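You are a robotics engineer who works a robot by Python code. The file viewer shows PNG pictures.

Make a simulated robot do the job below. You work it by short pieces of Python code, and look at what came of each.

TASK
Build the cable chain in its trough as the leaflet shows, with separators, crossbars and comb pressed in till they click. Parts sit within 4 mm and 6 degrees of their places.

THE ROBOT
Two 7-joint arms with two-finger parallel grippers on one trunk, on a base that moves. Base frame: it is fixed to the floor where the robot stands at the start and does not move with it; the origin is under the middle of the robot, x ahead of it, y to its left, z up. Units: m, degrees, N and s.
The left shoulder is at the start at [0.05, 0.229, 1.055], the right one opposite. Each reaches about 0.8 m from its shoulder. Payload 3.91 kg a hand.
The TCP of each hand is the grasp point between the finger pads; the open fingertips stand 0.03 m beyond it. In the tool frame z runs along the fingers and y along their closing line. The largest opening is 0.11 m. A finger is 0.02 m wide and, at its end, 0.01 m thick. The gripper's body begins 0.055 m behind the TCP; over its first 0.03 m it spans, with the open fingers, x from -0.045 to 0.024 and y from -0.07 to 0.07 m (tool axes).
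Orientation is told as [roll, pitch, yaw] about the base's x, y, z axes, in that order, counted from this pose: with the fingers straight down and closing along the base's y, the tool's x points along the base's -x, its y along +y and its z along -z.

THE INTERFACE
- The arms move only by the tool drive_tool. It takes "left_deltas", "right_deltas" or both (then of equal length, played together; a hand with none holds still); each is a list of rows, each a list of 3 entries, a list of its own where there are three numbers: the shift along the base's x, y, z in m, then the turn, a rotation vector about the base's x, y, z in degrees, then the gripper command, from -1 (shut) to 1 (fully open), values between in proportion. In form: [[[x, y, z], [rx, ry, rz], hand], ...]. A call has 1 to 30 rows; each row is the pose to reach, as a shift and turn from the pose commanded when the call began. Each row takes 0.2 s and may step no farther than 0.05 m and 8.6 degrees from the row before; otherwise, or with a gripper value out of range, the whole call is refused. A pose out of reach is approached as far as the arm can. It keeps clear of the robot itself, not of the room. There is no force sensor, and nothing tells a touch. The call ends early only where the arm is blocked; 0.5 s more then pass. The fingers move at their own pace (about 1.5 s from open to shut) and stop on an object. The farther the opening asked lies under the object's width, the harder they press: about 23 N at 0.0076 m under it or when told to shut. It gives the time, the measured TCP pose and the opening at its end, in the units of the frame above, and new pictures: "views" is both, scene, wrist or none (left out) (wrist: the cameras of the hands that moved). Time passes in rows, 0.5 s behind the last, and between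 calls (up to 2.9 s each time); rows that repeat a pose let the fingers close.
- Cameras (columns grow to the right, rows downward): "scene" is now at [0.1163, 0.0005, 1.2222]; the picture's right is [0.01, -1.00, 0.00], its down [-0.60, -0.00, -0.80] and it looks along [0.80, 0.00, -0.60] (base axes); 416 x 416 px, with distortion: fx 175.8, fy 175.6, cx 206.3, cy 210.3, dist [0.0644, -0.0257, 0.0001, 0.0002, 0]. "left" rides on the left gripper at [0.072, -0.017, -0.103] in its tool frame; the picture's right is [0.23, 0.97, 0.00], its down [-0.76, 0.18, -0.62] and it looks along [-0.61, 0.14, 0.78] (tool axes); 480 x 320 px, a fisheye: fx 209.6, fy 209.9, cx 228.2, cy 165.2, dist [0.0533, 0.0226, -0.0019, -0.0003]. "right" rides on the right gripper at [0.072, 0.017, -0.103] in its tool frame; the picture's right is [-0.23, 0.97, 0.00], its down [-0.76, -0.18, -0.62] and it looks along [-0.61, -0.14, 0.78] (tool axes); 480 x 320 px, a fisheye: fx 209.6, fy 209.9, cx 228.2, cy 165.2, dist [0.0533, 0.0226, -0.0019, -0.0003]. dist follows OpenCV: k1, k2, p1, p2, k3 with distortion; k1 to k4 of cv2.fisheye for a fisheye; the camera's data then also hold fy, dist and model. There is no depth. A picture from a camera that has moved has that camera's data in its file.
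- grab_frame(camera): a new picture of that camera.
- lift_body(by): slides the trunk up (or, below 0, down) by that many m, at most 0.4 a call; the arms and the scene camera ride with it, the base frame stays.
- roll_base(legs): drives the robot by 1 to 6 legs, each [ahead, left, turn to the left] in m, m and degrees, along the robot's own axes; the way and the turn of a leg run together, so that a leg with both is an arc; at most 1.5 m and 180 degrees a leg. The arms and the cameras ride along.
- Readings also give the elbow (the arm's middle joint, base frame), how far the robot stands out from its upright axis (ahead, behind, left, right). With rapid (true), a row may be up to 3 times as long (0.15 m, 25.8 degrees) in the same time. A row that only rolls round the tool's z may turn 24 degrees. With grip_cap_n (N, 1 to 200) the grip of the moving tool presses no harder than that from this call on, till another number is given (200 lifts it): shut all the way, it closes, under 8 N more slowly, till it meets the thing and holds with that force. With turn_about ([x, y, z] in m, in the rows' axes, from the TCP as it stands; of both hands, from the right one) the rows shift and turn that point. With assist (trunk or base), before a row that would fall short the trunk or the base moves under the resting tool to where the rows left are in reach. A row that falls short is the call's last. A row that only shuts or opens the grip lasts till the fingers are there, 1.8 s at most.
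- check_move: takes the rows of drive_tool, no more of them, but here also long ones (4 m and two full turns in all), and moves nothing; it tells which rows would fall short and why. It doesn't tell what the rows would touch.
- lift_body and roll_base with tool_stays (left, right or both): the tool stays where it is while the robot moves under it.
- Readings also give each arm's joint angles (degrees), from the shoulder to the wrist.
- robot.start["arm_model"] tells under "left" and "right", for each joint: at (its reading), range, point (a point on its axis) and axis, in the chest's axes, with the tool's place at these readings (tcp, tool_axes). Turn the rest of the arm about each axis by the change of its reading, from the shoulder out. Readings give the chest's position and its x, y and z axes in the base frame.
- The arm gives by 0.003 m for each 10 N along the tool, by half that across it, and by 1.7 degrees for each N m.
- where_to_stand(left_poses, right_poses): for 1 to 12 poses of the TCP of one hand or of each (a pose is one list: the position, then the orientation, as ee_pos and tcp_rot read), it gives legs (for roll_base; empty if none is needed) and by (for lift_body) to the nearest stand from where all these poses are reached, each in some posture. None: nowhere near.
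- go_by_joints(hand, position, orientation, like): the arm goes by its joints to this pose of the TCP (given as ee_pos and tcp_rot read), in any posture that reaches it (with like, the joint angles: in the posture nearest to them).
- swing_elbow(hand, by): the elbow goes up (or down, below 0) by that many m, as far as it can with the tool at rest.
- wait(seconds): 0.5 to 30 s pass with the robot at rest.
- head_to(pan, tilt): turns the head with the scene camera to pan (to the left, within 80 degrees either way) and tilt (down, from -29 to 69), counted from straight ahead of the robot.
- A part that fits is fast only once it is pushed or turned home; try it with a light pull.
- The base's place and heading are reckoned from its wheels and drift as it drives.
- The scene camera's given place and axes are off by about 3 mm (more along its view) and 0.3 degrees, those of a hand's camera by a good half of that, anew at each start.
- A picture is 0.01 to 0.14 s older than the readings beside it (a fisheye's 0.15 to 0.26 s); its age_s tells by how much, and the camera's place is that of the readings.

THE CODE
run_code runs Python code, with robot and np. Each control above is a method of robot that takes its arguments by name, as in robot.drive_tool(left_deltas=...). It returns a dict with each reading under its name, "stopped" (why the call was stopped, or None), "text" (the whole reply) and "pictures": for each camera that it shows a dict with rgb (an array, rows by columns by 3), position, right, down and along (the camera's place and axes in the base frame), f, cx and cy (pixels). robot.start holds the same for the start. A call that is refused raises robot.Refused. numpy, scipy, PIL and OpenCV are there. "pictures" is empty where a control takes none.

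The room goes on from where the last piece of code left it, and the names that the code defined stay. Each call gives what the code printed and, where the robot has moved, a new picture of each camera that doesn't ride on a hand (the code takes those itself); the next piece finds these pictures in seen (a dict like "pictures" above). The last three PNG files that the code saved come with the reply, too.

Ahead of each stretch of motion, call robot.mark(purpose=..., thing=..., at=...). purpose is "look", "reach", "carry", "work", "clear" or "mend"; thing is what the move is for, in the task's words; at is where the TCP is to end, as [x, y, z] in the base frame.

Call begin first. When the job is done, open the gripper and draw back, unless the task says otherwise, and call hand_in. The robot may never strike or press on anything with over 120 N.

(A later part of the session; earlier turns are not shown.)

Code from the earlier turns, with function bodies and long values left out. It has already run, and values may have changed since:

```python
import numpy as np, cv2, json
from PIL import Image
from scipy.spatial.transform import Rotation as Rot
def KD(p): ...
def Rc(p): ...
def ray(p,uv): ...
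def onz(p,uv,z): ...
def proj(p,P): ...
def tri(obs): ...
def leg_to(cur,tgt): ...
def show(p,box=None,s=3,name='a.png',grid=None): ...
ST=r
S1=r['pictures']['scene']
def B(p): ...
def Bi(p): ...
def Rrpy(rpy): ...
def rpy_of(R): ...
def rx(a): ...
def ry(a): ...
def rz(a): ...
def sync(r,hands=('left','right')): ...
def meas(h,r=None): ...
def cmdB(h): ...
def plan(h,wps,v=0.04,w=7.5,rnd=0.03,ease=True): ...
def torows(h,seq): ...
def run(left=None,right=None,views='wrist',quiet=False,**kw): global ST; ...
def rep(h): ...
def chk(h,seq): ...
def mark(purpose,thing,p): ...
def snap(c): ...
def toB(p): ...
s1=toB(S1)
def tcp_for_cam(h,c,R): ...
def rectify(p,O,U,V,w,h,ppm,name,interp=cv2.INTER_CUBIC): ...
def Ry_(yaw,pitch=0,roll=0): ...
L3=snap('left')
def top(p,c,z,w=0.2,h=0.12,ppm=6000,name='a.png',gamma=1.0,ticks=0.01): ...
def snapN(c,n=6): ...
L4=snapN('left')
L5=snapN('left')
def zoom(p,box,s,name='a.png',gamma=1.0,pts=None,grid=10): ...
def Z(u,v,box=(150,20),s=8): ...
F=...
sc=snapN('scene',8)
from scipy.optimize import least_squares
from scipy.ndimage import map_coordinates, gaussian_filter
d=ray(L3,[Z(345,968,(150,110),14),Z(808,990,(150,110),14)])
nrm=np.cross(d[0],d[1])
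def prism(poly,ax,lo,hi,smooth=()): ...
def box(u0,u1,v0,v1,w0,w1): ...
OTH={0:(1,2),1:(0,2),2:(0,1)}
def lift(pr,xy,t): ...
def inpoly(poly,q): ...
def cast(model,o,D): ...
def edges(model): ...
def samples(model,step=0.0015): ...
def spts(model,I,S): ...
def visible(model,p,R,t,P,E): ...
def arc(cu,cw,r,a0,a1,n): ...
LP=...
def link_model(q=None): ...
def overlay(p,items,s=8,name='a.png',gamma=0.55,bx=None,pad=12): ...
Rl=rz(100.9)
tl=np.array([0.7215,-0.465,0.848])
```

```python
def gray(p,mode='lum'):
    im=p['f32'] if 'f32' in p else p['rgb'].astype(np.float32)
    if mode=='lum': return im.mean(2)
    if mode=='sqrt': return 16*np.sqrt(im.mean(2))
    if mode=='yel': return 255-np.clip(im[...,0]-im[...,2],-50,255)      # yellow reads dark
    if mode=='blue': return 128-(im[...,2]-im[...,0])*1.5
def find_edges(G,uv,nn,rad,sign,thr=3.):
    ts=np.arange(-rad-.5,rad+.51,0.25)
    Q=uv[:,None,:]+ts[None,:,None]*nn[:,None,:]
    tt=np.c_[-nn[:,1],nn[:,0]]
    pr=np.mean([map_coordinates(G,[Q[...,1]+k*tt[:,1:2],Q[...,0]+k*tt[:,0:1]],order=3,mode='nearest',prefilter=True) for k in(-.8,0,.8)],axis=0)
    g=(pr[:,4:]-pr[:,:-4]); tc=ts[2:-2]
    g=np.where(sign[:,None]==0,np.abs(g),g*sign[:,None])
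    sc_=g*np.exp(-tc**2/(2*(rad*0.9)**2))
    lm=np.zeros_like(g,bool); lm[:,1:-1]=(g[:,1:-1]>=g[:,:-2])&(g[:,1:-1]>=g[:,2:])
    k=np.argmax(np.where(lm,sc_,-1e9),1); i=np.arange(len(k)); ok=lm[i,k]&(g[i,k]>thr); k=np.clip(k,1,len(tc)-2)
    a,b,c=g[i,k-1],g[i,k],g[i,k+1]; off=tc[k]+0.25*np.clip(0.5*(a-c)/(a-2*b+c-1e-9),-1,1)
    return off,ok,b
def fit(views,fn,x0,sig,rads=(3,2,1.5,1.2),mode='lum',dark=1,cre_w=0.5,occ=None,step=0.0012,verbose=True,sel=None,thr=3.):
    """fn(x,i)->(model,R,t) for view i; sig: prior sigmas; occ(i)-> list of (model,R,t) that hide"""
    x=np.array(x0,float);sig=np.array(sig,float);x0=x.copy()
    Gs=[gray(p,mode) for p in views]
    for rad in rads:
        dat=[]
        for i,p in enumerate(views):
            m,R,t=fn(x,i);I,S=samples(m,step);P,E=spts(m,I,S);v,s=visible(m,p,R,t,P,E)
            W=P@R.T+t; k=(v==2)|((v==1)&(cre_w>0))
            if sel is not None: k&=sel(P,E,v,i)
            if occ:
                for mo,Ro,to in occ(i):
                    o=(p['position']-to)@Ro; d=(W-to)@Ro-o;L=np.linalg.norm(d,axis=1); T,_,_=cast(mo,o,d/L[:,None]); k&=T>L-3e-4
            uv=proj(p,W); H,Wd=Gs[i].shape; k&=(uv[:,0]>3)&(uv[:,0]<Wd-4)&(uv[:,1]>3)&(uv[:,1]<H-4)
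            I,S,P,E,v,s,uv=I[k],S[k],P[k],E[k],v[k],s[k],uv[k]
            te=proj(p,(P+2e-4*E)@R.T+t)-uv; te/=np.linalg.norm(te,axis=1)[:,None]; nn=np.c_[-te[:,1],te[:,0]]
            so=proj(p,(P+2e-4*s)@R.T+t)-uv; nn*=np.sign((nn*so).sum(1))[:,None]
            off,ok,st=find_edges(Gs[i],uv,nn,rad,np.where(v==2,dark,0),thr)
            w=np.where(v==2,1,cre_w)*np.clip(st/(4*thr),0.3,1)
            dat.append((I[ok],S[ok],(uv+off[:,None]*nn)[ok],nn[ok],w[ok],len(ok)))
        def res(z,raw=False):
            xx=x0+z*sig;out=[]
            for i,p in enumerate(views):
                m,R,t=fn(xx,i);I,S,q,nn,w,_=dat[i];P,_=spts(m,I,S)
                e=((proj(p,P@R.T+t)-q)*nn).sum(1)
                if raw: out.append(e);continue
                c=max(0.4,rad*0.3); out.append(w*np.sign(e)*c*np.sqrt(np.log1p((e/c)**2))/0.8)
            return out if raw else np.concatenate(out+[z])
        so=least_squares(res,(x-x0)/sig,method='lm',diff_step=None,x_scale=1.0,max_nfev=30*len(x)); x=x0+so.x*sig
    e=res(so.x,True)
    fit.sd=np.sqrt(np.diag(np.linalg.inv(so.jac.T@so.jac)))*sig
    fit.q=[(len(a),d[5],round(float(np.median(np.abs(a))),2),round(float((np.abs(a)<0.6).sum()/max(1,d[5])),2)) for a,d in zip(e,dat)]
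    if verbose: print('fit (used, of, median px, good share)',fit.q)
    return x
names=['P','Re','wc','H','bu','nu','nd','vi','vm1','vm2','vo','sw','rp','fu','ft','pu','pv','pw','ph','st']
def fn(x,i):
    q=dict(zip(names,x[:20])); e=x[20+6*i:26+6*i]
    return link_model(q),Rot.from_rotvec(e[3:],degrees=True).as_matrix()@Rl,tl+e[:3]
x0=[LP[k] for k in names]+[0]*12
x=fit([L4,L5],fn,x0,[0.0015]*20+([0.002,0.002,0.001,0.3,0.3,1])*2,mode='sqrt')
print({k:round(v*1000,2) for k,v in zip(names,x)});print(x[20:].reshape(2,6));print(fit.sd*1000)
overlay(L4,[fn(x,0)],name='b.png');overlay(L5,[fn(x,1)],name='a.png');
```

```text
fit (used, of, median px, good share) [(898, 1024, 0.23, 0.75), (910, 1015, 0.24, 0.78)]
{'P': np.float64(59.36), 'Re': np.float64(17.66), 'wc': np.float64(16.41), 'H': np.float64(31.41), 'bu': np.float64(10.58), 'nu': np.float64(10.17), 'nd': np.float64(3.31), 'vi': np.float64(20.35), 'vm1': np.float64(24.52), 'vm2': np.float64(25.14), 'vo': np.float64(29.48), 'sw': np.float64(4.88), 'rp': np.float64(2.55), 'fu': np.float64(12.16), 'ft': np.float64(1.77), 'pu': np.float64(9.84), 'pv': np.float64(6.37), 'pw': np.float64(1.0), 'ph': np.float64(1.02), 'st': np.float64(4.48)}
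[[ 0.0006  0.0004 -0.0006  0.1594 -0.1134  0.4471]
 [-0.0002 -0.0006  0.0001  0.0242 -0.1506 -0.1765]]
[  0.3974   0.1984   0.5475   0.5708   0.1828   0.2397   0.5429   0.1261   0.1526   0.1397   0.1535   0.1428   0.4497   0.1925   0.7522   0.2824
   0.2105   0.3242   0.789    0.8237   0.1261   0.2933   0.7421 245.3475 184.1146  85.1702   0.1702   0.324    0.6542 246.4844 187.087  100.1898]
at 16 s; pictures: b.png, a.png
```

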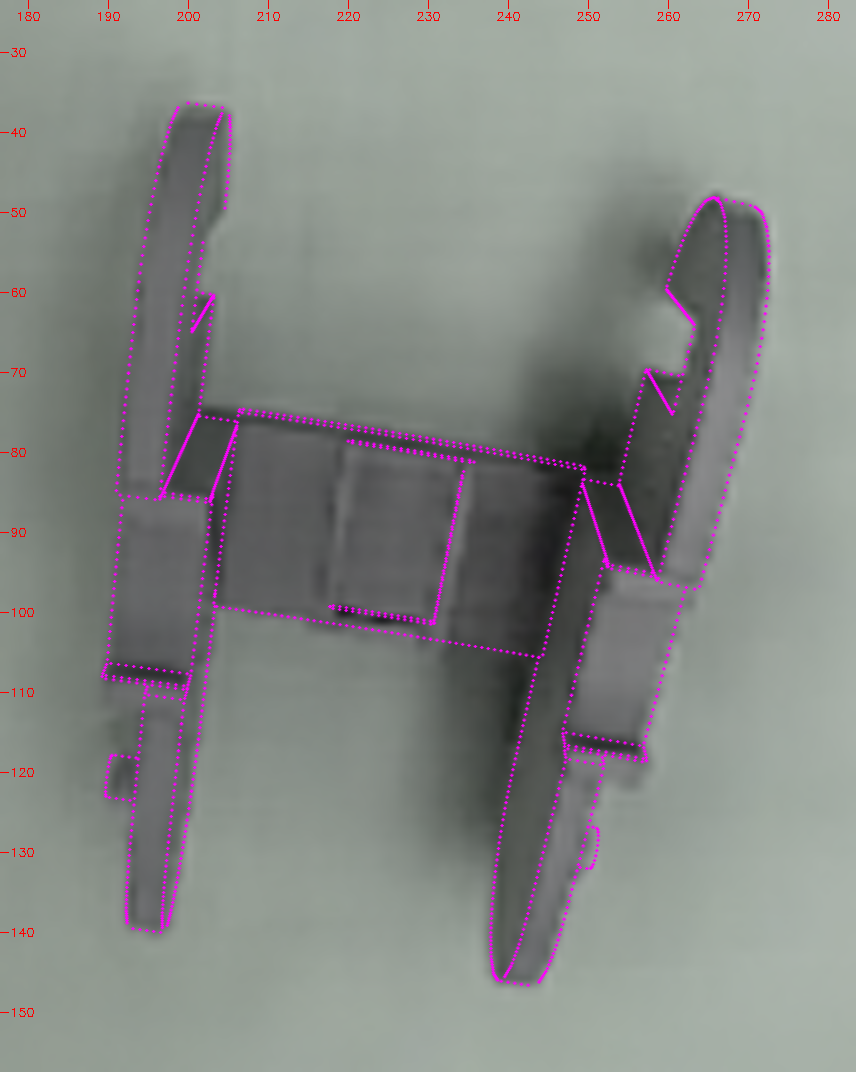

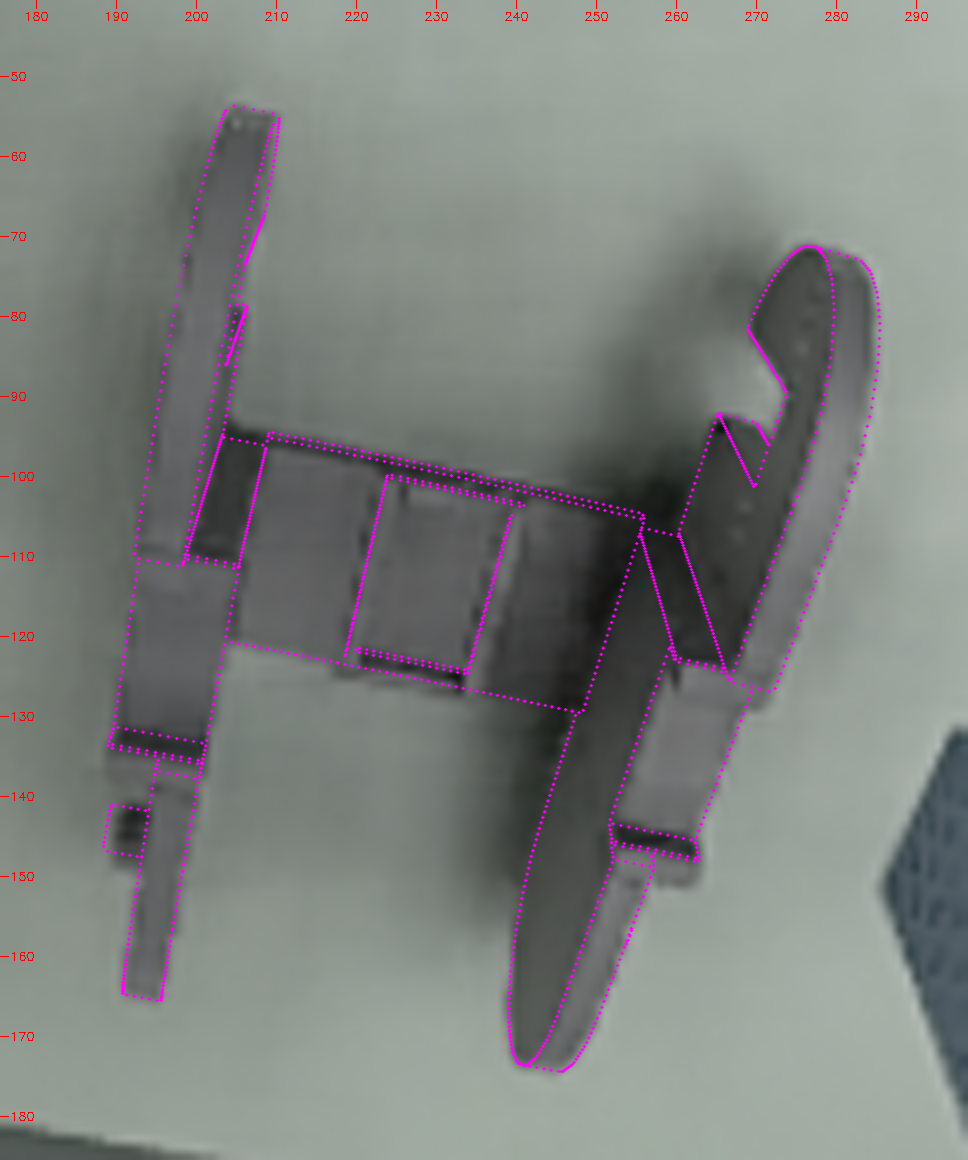

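```python
LP.update(P=0.060,Re=0.017,wc=0.0172,H=0.034,bu=0.012,nu=0.009,nd=0.004,vi=0.0205,vm1=0.0245,vm2=0.0252,vo=0.0292,sw=0.005,rp=0.0038,fu=0.012,ft=0.003,pu=0.0098,pv=0.0056,pw=0.0017,ph=0.0025,st=0.0045)
x0=[LP[k] for k in names]+[0.0006,0.0004,-0.001,0,0,0.45,-0.0002,-0.0006,-0.0005,0,0,-0.2]
sg=[0.001]*20; sg[0]=1e-4; sg[4]=1e-4; sg[12]=2e-4
x=fit([L4,L5],fn,x0,sg+([0.002,0.002,0.001,0.2,0.2,1])*2,rads=(1.5,1.2,1.0,1.0),thr=2.)
print({k:float(round(v*1000,2)) for k,v in zip(names,x)});print(x[20:].reshape(2,6))
overlay(L5,[fn(x,1)],name='a.png');
top(L3,[0.70,-0.655],0.882,0.12,0.09,11000,name='b.png',gamma=1.3)
print(onz(s1,[[60+594/4-.5,40+833/4-.5],[60+594/4-.5,40+757/4-.5],[60+1364/4-.5,40+768/4-.5]],0.86))
```

```text
fit (used, of, median px, good share) [(980, 1149, 0.25, 0.73), (979, 1119, 0.24, 0.77)]
{'P': 59.97, 'Re': 17.71, 'wc': 17.02, 'H': 34.77, 'bu': 12.02, 'nu': 8.9, 'nd': 4.86, 'vi': 20.39, 'vm1': 24.58, 'vm2': 25.13, 'vo': 29.43, 'sw': 4.81, 'rp': 3.72, 'fu': 12.28, 'ft': 2.53, 'pu': 10.19, 'pv': 5.99, 'pw': 1.66, 'ph': 3.29, 'st': 4.59}
[[ 0.0005  0.0007 -0.0014 -0.0879 -0.0837  0.4848]
 [-0.0003 -0.0003 -0.0007 -0.0903 -0.102  -0.1489]]
[[ 0.6642 -0.6036  0.86  ]
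 [ 0.738  -0.6031  0.86  ]
 [ 0.7375 -1.1524  0.86  ]]
at 16 s; pictures: a.png, b.png
```

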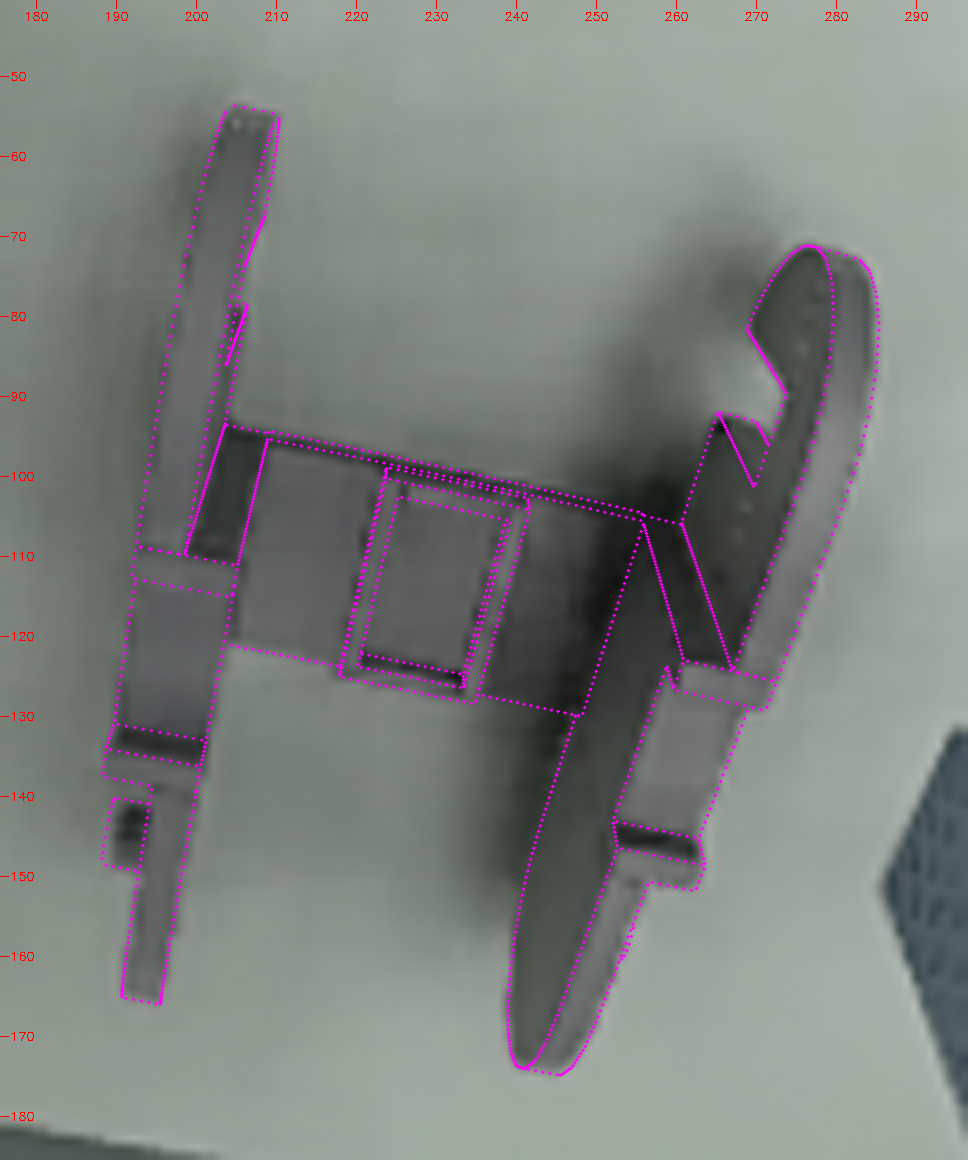

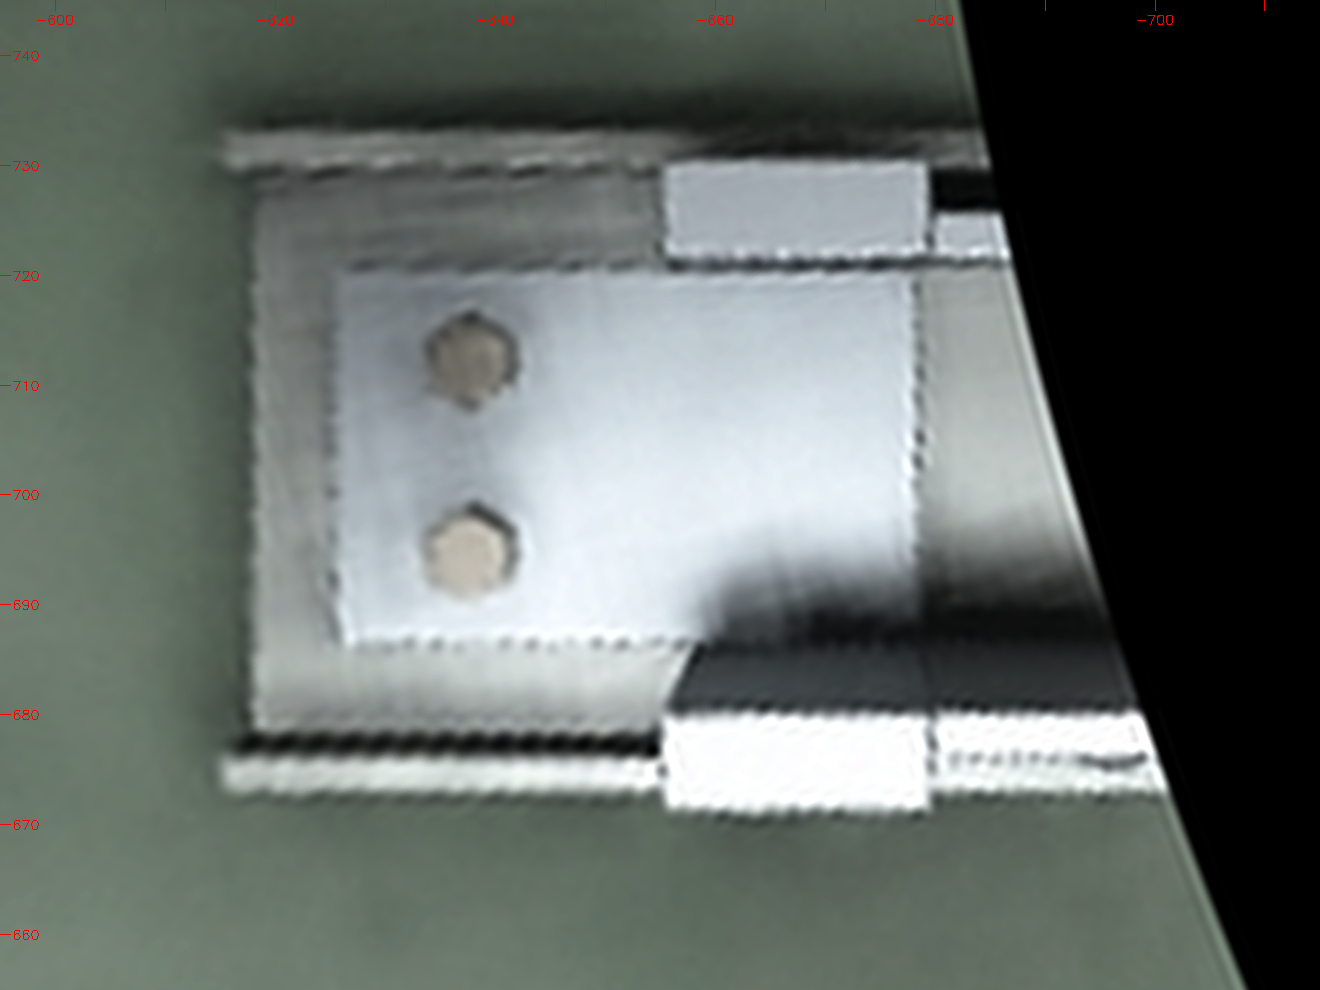

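```python
LP.update(P=0.060,Re=0.0175,wc=0.0175,H=0.035,bu=0.012,nu=0.009,nd=0.0048,vi=0.0205,vm1=0.0245,vm2=0.0252,vo=0.0293,sw=0.0048,rp=0.0038,fu=0.0122,ft=0.0027,pu=0.0101,pv=0.0059,pw=0.0017,ph=0.003,st=0.0045)
LINK=link_model()
def gw(w): return w/0.055-1
def grip(h,g,n=1,views='none',**kw):
    p,R=cmdB(h); return run(**{h:[(p,R,g)]*n},views=views,**kw)
seq=plan('left',[([0.7200,-0.4653,0.8945],Ry_(101.1),gw(0.075))],v=0.015)
seq+=[(seq[-1][0],seq[-1][1],gw(0.045))]*2
r=run(left=seq,views='none')
L6=snapN('left')
def posefit(views,model,R,t,sig=(0.003,0.003,0.002,1,1,2),**kw):
    if isinstance(views,dict): views=[views]
    f=lambda x,i:(model,Rot.from_rotvec(x[3:],degrees=True).as_matrix()@R,t+x[:3])
    x=fit(views,f,np.zeros(6),sig,**kw); _,R2,t2=f(x,0); return R2,t2
def eul(R): return Rot.from_matrix(R).as_euler('xyz',degrees=True)
R2,t2=posefit(L6,LINK,rz(101.1),np.array([0.7215,-0.465,0.8473]))
print(t2,eul(R2),'in tool',(t2-L6['tcp'])@L6['R'],eul(L6['R'].T@R2))
overlay(L6,[(LINK,R2,t2)],pad=25);
```

```text
left t 17.5 pos [ 0.7192 -0.4647  0.8944] rpy [ -0.1   0.2 101.1] err mm [-0.8  0.6 -0.1] rot err [-0.2 -0.1  0. ] w 0.0577 q [91.4, 33.7, -86.7, 93.1, -88.5, 93.8, -19.9] elb [ 0.548 -0.218  1.064]
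fit (used, of, median px, good share) [(888, 1048, 0.27, 0.69)]
[ 0.7204 -0.4642  0.8471] [ -0.4355   0.0236 100.9001] in tool [-0.0005 -0.0012  0.0473] [ 179.6652    0.176  -179.7998]
at 18 s; pictures: scene, a.png
```

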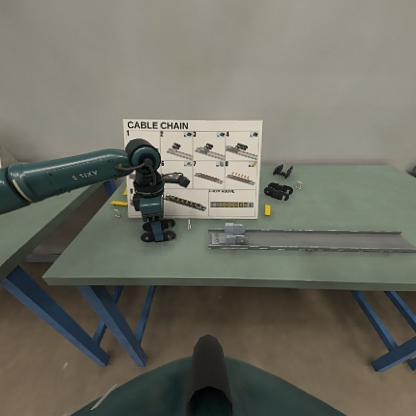

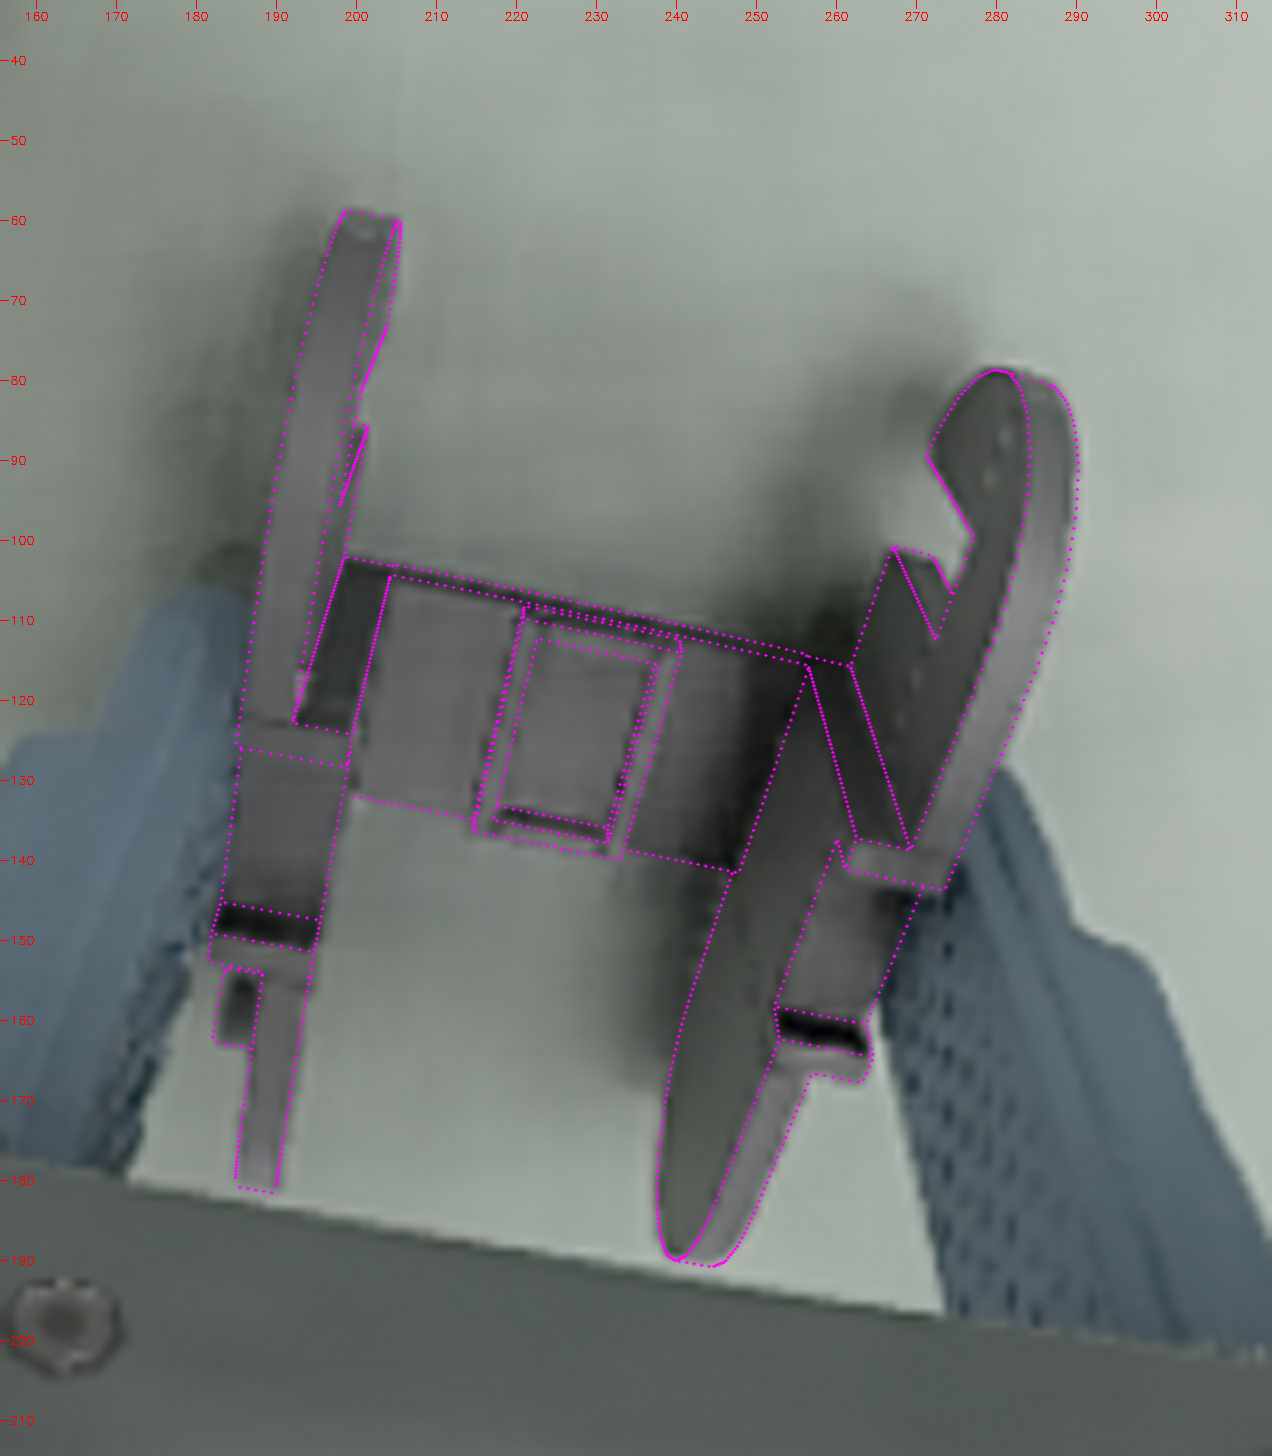

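```python
HELD=(L6['R'].T@R2,(t2-L6['tcp'])@L6['R'])
seq=plan('left',[([0.718,-0.47,0.935],Ry_(103),None),([0.705,-0.60,0.955],Ry_(180),None),([0.7012,-0.715,0.95],Ry_(262),None),([0.7012,-0.7276,0.937],Ry_(270),None)],w=8.2,rnd=0.02)
print(len(seq)); c=chk('left',seq)
```

```text
23
every row is in reach
at 18 s; pictures: scene
```

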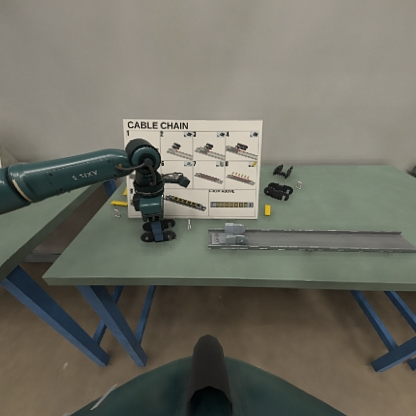

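```python
mark('carry','link 1',[0.7012,-0.7276,0.897])
r=run(left=seq,views='none')
L7=snapN('left')
def bracket_model():
    g=type('G',(),LP);M=[];h=g.P/2
    for s in(1,-1):
        M.append(box(-g.bu,g.bu,s*g.vi,s*g.vo,0,g.H))
        M.append(prism([[g.bu,g.wc+g.Re],[g.bu,g.wc-g.Re]]+arc(h,g.wc,g.Re,-90,90,13),1,s*g.vi,s*g.vm1))
        M.append(prism(arc(h,g.wc,g.rp,0,330,12),1,s*g.vm1,s*g.vo))
    M.append(box(-0.050,g.fu,-g.vi,g.vi,0,0.003))
    return M
BR=bracket_model()
def held(p,H=None):
    H=H or HELD; return p['R']@H[0],p['tcp']+p['R']@H[1]
Rh,th=held(L7)
overlay(L7,[(LINK,Rh,th),(BR,rz(-90),np.array([0.7012,-0.6676,0.850]))],s=6,bx=(140,0,330,200),gamma=0.7);
zoom(L7,(140,0,330,200),6,'b.png',0.7);
```

```text
left t 22.6 pos [ 0.7006 -0.7273  0.9371] rpy [  0.    0.1 -90. ] err mm [-0.6  0.3  0.1] rot err [ 0.1 -0.   0. ] w 0.0577 q [101.4, -11.4, -92.3, 58.1, -78.1, 92.0, 159.0] elb [ 0.577 -0.457  1.115]
at 23 s; pictures: scene, a.png, b.png
```

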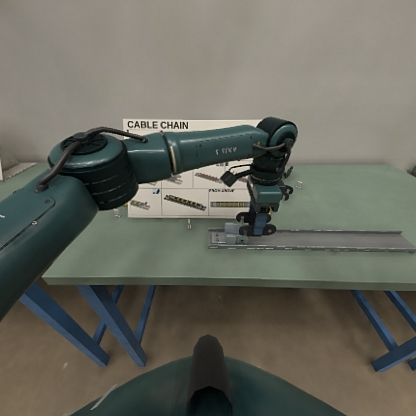

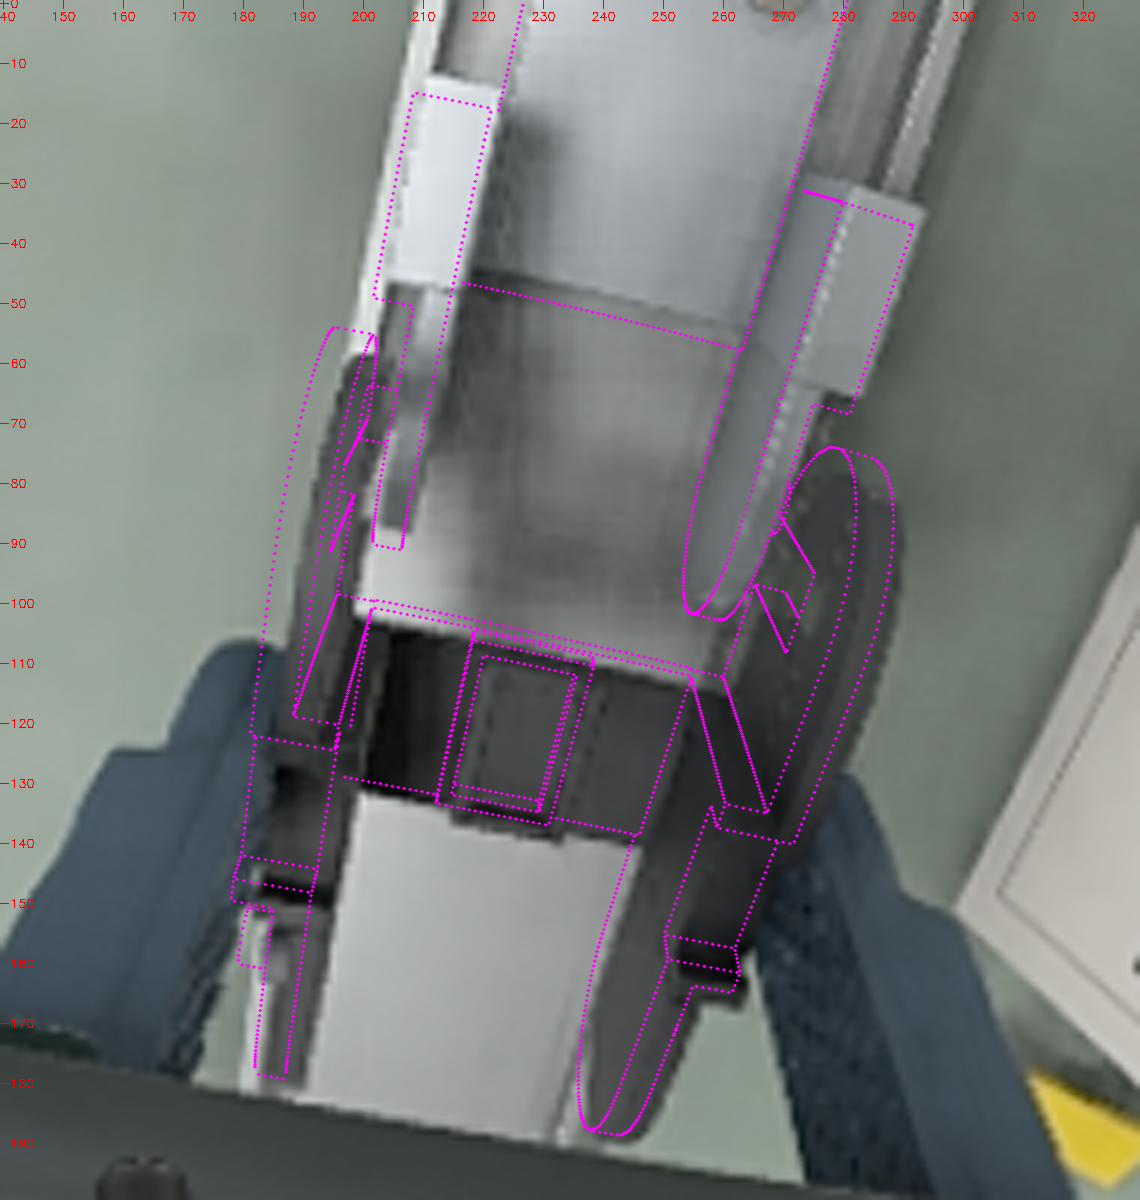

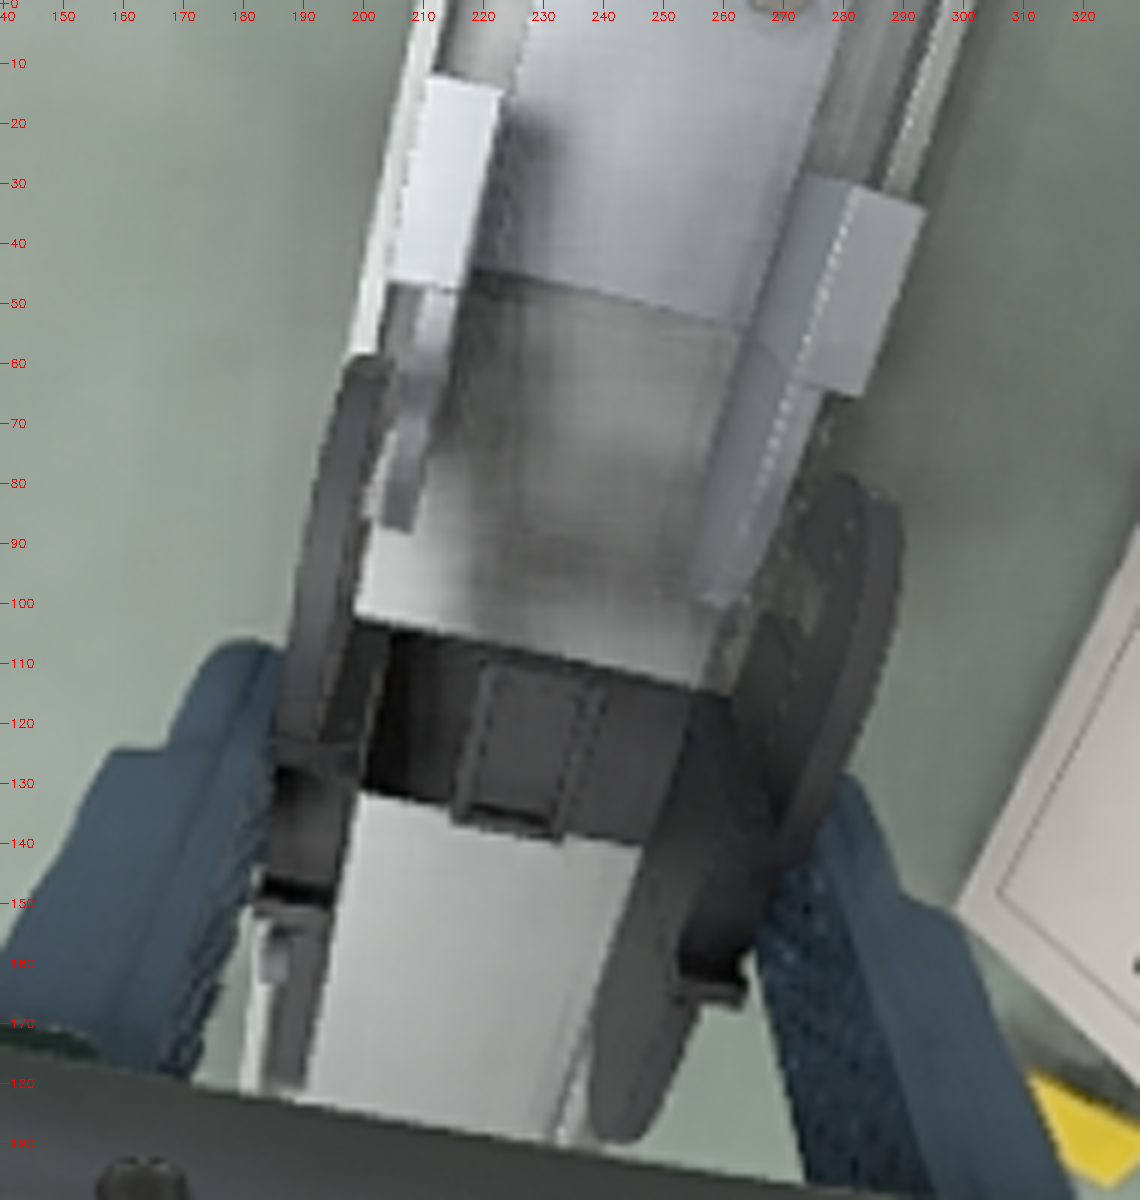

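```python
CAMR={'left':np.array([[0.2292,0.9734,0],[-0.7601,0.179,-0.6246],[-0.608,0.1431,0.7809]]).T,'right':np.array([[-0.2292,0.9734,0],[-0.7601,-0.179,-0.6246],[-0.608,-0.1431,0.7809]]).T}
for k in CAMR: u,s,vt=np.linalg.svd(CAMR[k]);CAMR[k]=u@vt
for nm,p in [('L4',L4),('L5',L5),('L6',L6),('L7',L7)]:
    print(nm,'vs reading',((p['position']-p['tcp'])@p['R']*1000).round(1),Rot.from_matrix(p['R'].T@Rc(p)@CAMR['left'].T).as_rotvec(degrees=True).round(2),'vs cmd',((p['position']-p['cmd'][0])@p['cmd'][1]*1000).round(1),Rot.from_matrix(p['cmd'][1].T@Rc(p)@CAMR['left'].T).as_rotvec(degrees=True).round(2))
for i in range(3):
    r=robot.grab_frame(camera='left'); print({k:v for k,v in r.items() if k in('time','left_ee_pos','left_tcp_rot')},r['pictures']['left']['position'],r['pictures']['left']['along'])
print(r['text']); print(ST['text'])
```

```text
L4 vs reading [  73.9  -16.7 -102.7] [-0.02  0.11 -0.01] vs cmd [  72.9  -18.2 -103.4] [ 0.08  0.31 -0.01]
L5 vs reading [  73.5  -16.2 -103.7] [0.04 0.15 0.13] vs cmd [  73.5  -17.4 -102.8] [0.13 0.35 0.43]
L6 vs reading [  73.9  -17.9 -103.2] [0.   0.1  0.08] vs cmd [  72.8  -17.  -103.4] [0.1  0.3  0.08]
L7 vs reading [  71.3  -15.1 -102.2] [0.04 0.   0.23] vs cmd [  71.5  -15.7 -102.4] [0.04 0.1  0.23]
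{} [ 0.8263 -0.4665  1.0394] [ 0.2858 -0.5537 -0.7821]
{} [ 0.8263 -0.4665  1.0394] [ 0.2858 -0.5537 -0.7821]
{} [ 0.8263 -0.4665  1.0394] [ 0.2858 -0.5537 -0.7821]
taken
time: 22.6
left_ee_pos: [0.8585, -0.5317, 0.9371]
left_tcp_rot: [0.0, 0.1, -75.7]
left_gripper_width: 0.0577
left_joint angles: [101.4, -11.4, -92.3, 58.1, -78.1, 92.0, 159.0]
left_elbow: [0.6723, -0.3005, 1.1147]
right_ee_pos: [0.7136, -0.8618, 1.0497]
right_tcp_rot: [-0.1, -0.1, 14.8]
right_gripper_width: 0.1098
right_joint angles: [52.3, 107.6, -19.3, 123.8, -60.4, 111.0, -151.4]
right_elbow: [0.4991, -1.0374, 1.1238]
left joints allow a turn about the tool's z of: [330.0, -10.0]
trunk travel left (down, up): [-0.275, 0.228]
robot x, y, heading: [0.3728, -0.5285, 14.8]
stands out: [0.524, 0.295, 0.295, 0.595]
chest position: [0.3748, -0.5295, 1.0539]
chest axes: [[0.967, 0.2549, 0.0], [-0.2549, 0.967, -0.0001], [0.0, 0.0001, 1.0]]
head pan, tilt: [0.3, 37.0]
at 23 s; pictures: none, as the robot has not moved
```

```python
CAMT={'left':np.array([0.0724,-0.017,-0.103]),'right':np.array([0.0724,0.017,-0.103])}
def fuse(p,free=True):
    h=p['hand']
    if 'raw' not in p: p['raw']=(p['position'].copy(),Rc(p),p['tcp'].copy(),p['R'].copy())
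    c,Rcam,tr,Rr=p['raw']; Rk=Rcam@CAMR[h].T
    Rs=[Rk,Rr]+([p['cmd'][1]] if free else [])
    R=Rot.from_matrix(np.array(Rs)).mean([1,1,0.3][:len(Rs)]).as_matrix()
    ts=[c-R@CAMT[h],tr]+([p['cmd'][0]] if free else [])
    t=np.average(ts,axis=0,weights=[1,0.8,1][:len(ts)])
    p['tcp'],p['R']=t,R; p['position']=t+R@CAMT[h]; M=R@CAMR[h]; p['right'],p['down'],p['along']=M.T
    return p
_snapN=snapN
def snapN(c,n=5,free=True):
    p=_snapN(c,n); return fuse(p,free) if c!='scene' else p
for p in (L4,L5,L6,L7): fuse(p)
def intool(p,R,t): return p['R'].T@R,(t-p['tcp'])@p['R']
R2,t2=posefit(L6,LINK,rz(101.1),np.array([0.7205,-0.4645,0.8473]),sig=(0.003,0.003,0.002,0.3,0.5,1));HELD=intool(L6,R2,t2);print(t2,HELD[1],eul(HELD[0]))
R2,t2=posefit(L7,LINK,*held(L7),sig=(0.001,0.001,0.001,0.3,0.5,0.5),rads=(2,1.2,1),dark=0);H7=intool(L7,R2,t2);print(t2,eul(R2),H7[1],eul(H7[0]))
Rb,tb=posefit(L7,BR,rz(-90),np.array([0.7022,-0.666,0.850]),sig=(0.002,0.002,0.002,0.15,0.15,0.5),dark=0,cre_w=1,occ=lambda i:[(LINK,R2,t2)],rads=(2.5,1.5,1,1));print(tb,eul(Rb),fit.sd)
Rb3,tb3=posefit(L3,BR,rz(-90),np.array([0.7012,-0.6676,0.850]),sig=(0.002,0.002,0.002,0.15,0.15,0.5),dark=0,cre_w=1,rads=(2.5,1.5,1,1));print(tb3,eul(Rb3),fit.sd)
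overlay(L7,[(LINK,R2,t2),(BR,Rb,tb)],s=7,bx=(160,0,320,200),gamma=0.7);
```

```text
fit (used, of, median px, good share) [(893, 1048, 0.27, 0.69)]
[ 0.7198 -0.4634  0.8472] [-0.0022 -0.0002  0.0473] [ 179.7738    0.198  -179.9078]
fit (used, of, median px, good share) [(865, 1047, 0.29, 0.7)]
[ 0.701  -0.7298  0.8894] [ -0.6372   0.0175 -90.2254] [-0.0021 -0.0004  0.0474] [ 179.38      0.0696 -179.8747]
fit (used, of, median px, good share) [(381, 402, 0.33, 0.76)]
[ 0.7011 -0.6645  0.8488] [ -0.2281   0.0755 -89.9488] [0.0001 0.0001 0.0003 0.1397 0.1317 0.1334]
fit (used, of, median px, good share) [(328, 340, 0.17, 0.92)]
[ 0.7009 -0.6671  0.8481] [ -0.0527  -0.0068 -89.4809] [0.0001 0.0001 0.0004 0.1359 0.1256 0.144 ]
at 23 s; pictures: a.png
```

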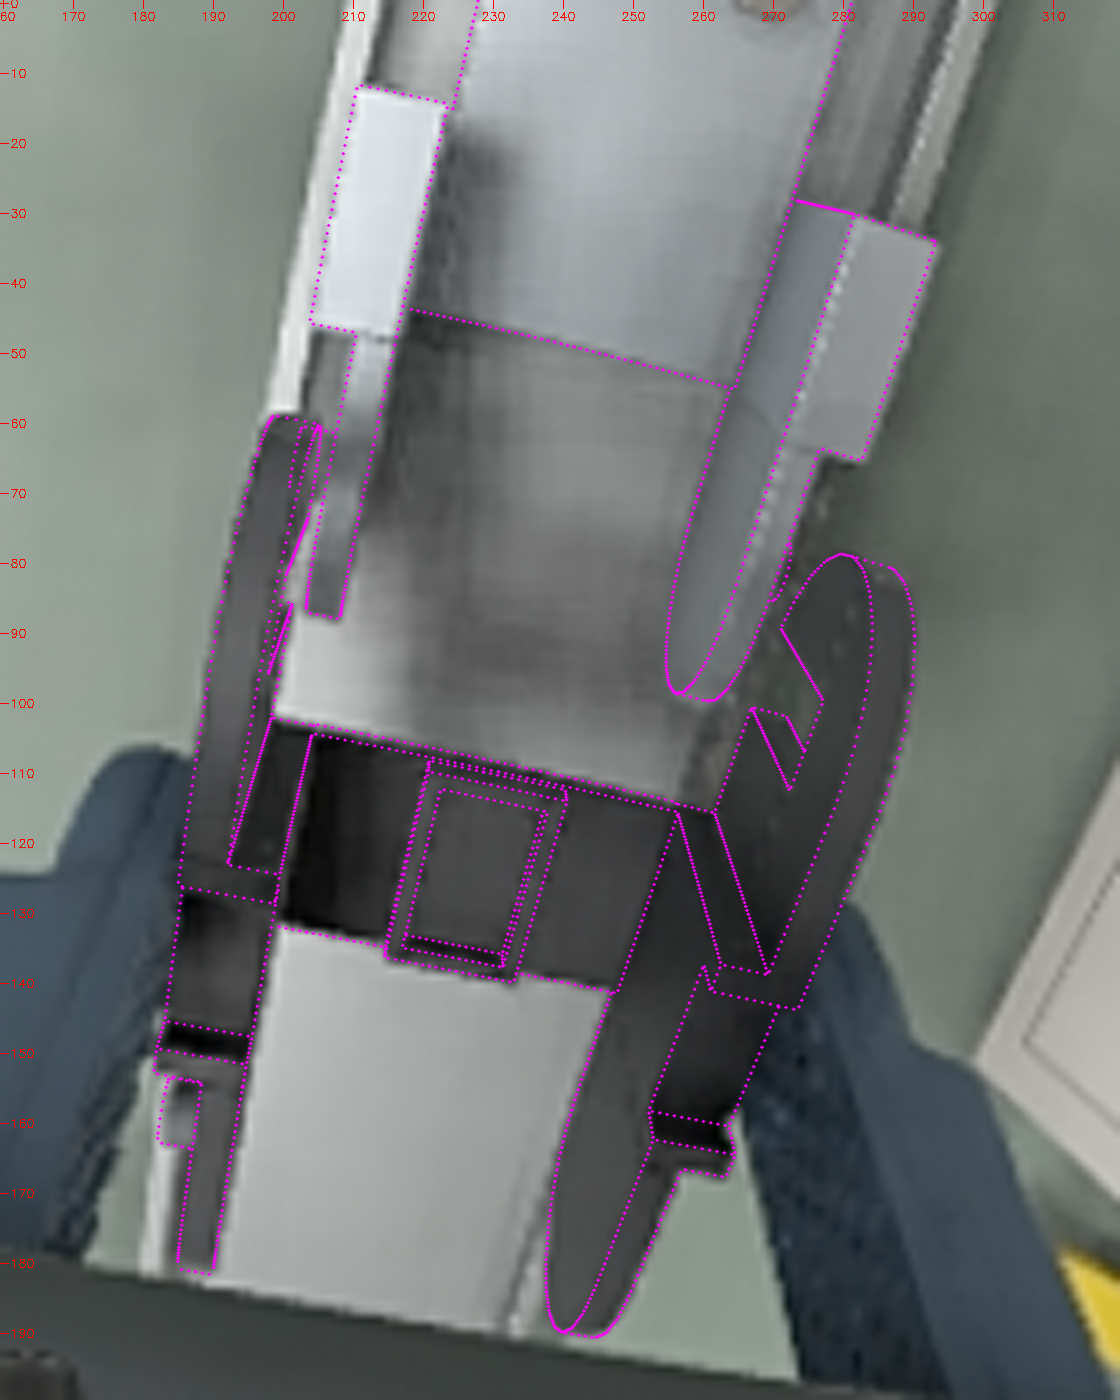

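```python
def nudge(h,d,dyaw=0,g=None,v=0.012,n=None,about=None,**kw):
    p,R=cmdB(h); R2=rz(dyaw)@R
    seq=plan(h,[(p+np.array(d),R2,g)],v=v,ease=False)
    return run(**{h:seq},views='none',**kw)
nudge('left',[0.0001,0.0052,-0.0045],0.3)
L8=snapN('left')
R2,t2=posefit(L8,LINK,*held(L8,H7),sig=(0.001,0.001,0.001,0.3,0.5,0.5),rads=(1.5,1),dark=0);print(t2,eul(R2))
Rb,tb=posefit(L8,BR,Rb,tb,sig=(0.002,0.002,0.002,0.15,0.15,0.5),dark=0,cre_w=1,occ=lambda i:[(LINK,R2,t2)],rads=(2,1.2,1));print(tb,eul(Rb))
print('link in bracket frame mm',(t2-tb)@Rb*1000,eul(Rb.T@R2))
```

```text
left t 23.2 pos [ 0.7007 -0.7232  0.9321] rpy [  0.    0.  -89.6] err mm [-0.6 -0.8 -0.4] rot err [0.  0.  0.1] w 0.0577 q [101.0, -10.2, -92.6, 59.9, -78.3, 91.5, 159.9] elb [ 0.576 -0.447  1.112]
fit (used, of, median px, good share) [(864, 1047, 0.28, 0.68)]
[ 0.7004 -0.7248  0.8851] [ -0.5729   0.0687 -89.8836]
fit (used, of, median px, good share) [(385, 410, 0.2, 0.81)]
[ 0.7011 -0.6642  0.8496] [ -0.418    0.1175 -90.1114]
link in bracket frame mm [60.4375 -0.8818 35.6619] [-0.1554 -0.0505  0.2274]
at 23 s; pictures: scene
```

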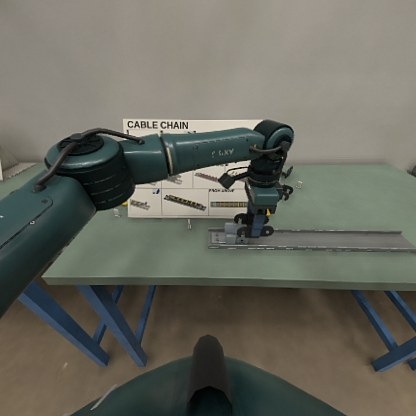

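```python
for p in (L7,L8):
    R2,t2=posefit(p,LINK,*held(p,H7),sig=(0.001,0.001,0.001,0.3,0.5,0.5),rads=(1.5,1),dark=0,verbose=False)
    for sg in [(0.002,0.002,0.002,0.15,0.15,0.5),(0.002,0.002,0.0002,0.02,0.02,0.3)]:
        Rb,tb=posefit(p,BR,rz(-90),np.array([0.7011,-0.6644,0.8492]),sig=sg,dark=0,cre_w=1,occ=lambda i:[(LINK,R2,t2)],rads=(2,1.2,1),verbose=False)
        a=t2+R2@[-0.03,0,0.005];b=tb+Rb@[0.03,0,0.03]
        print(((a-b)*1000).round(2),eul(Rb).round(2),eul(R2).round(2),tb)
    print('raw',p['raw'][0],p['raw'][2],p['cmd'][0],p['tcp'])
overlay(L8,[(LINK,R2,t2),(BR,Rb,tb)],s=10,bx=(180,0,310,120),gamma=0.7);
```

```text
[-0.1  -5.32 15.76] [ -0.22   0.08 -89.94] [ -0.74   0.1  -90.23] [ 0.7011 -0.6645  0.8487]
[-0.04 -5.35 15.28] [ -0.     0.   -90.04] [ -0.74   0.1  -90.23] [ 0.7012 -0.6645  0.8491]
raw [ 0.6855 -0.6561  1.0394] [ 0.7006 -0.7273  0.9371] [ 0.7012 -0.7276  0.937 ] [ 0.7014 -0.7278  0.9368]
[-0.92 -0.45 10.81] [ -0.22   0.04 -90.12] [ -0.57   0.07 -89.88] [ 0.7013 -0.6643  0.8494]
[-0.94 -0.45 10.96] [ -0.    0.  -90.1] [ -0.57   0.07 -89.88] [ 0.7014 -0.6643  0.8492]
raw [ 0.683  -0.6505  1.036 ] [ 0.7007 -0.7232  0.9321] [ 0.7013 -0.7224  0.9325] [ 0.7008 -0.7227  0.9325]
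at 23 s; pictures: a.png
```

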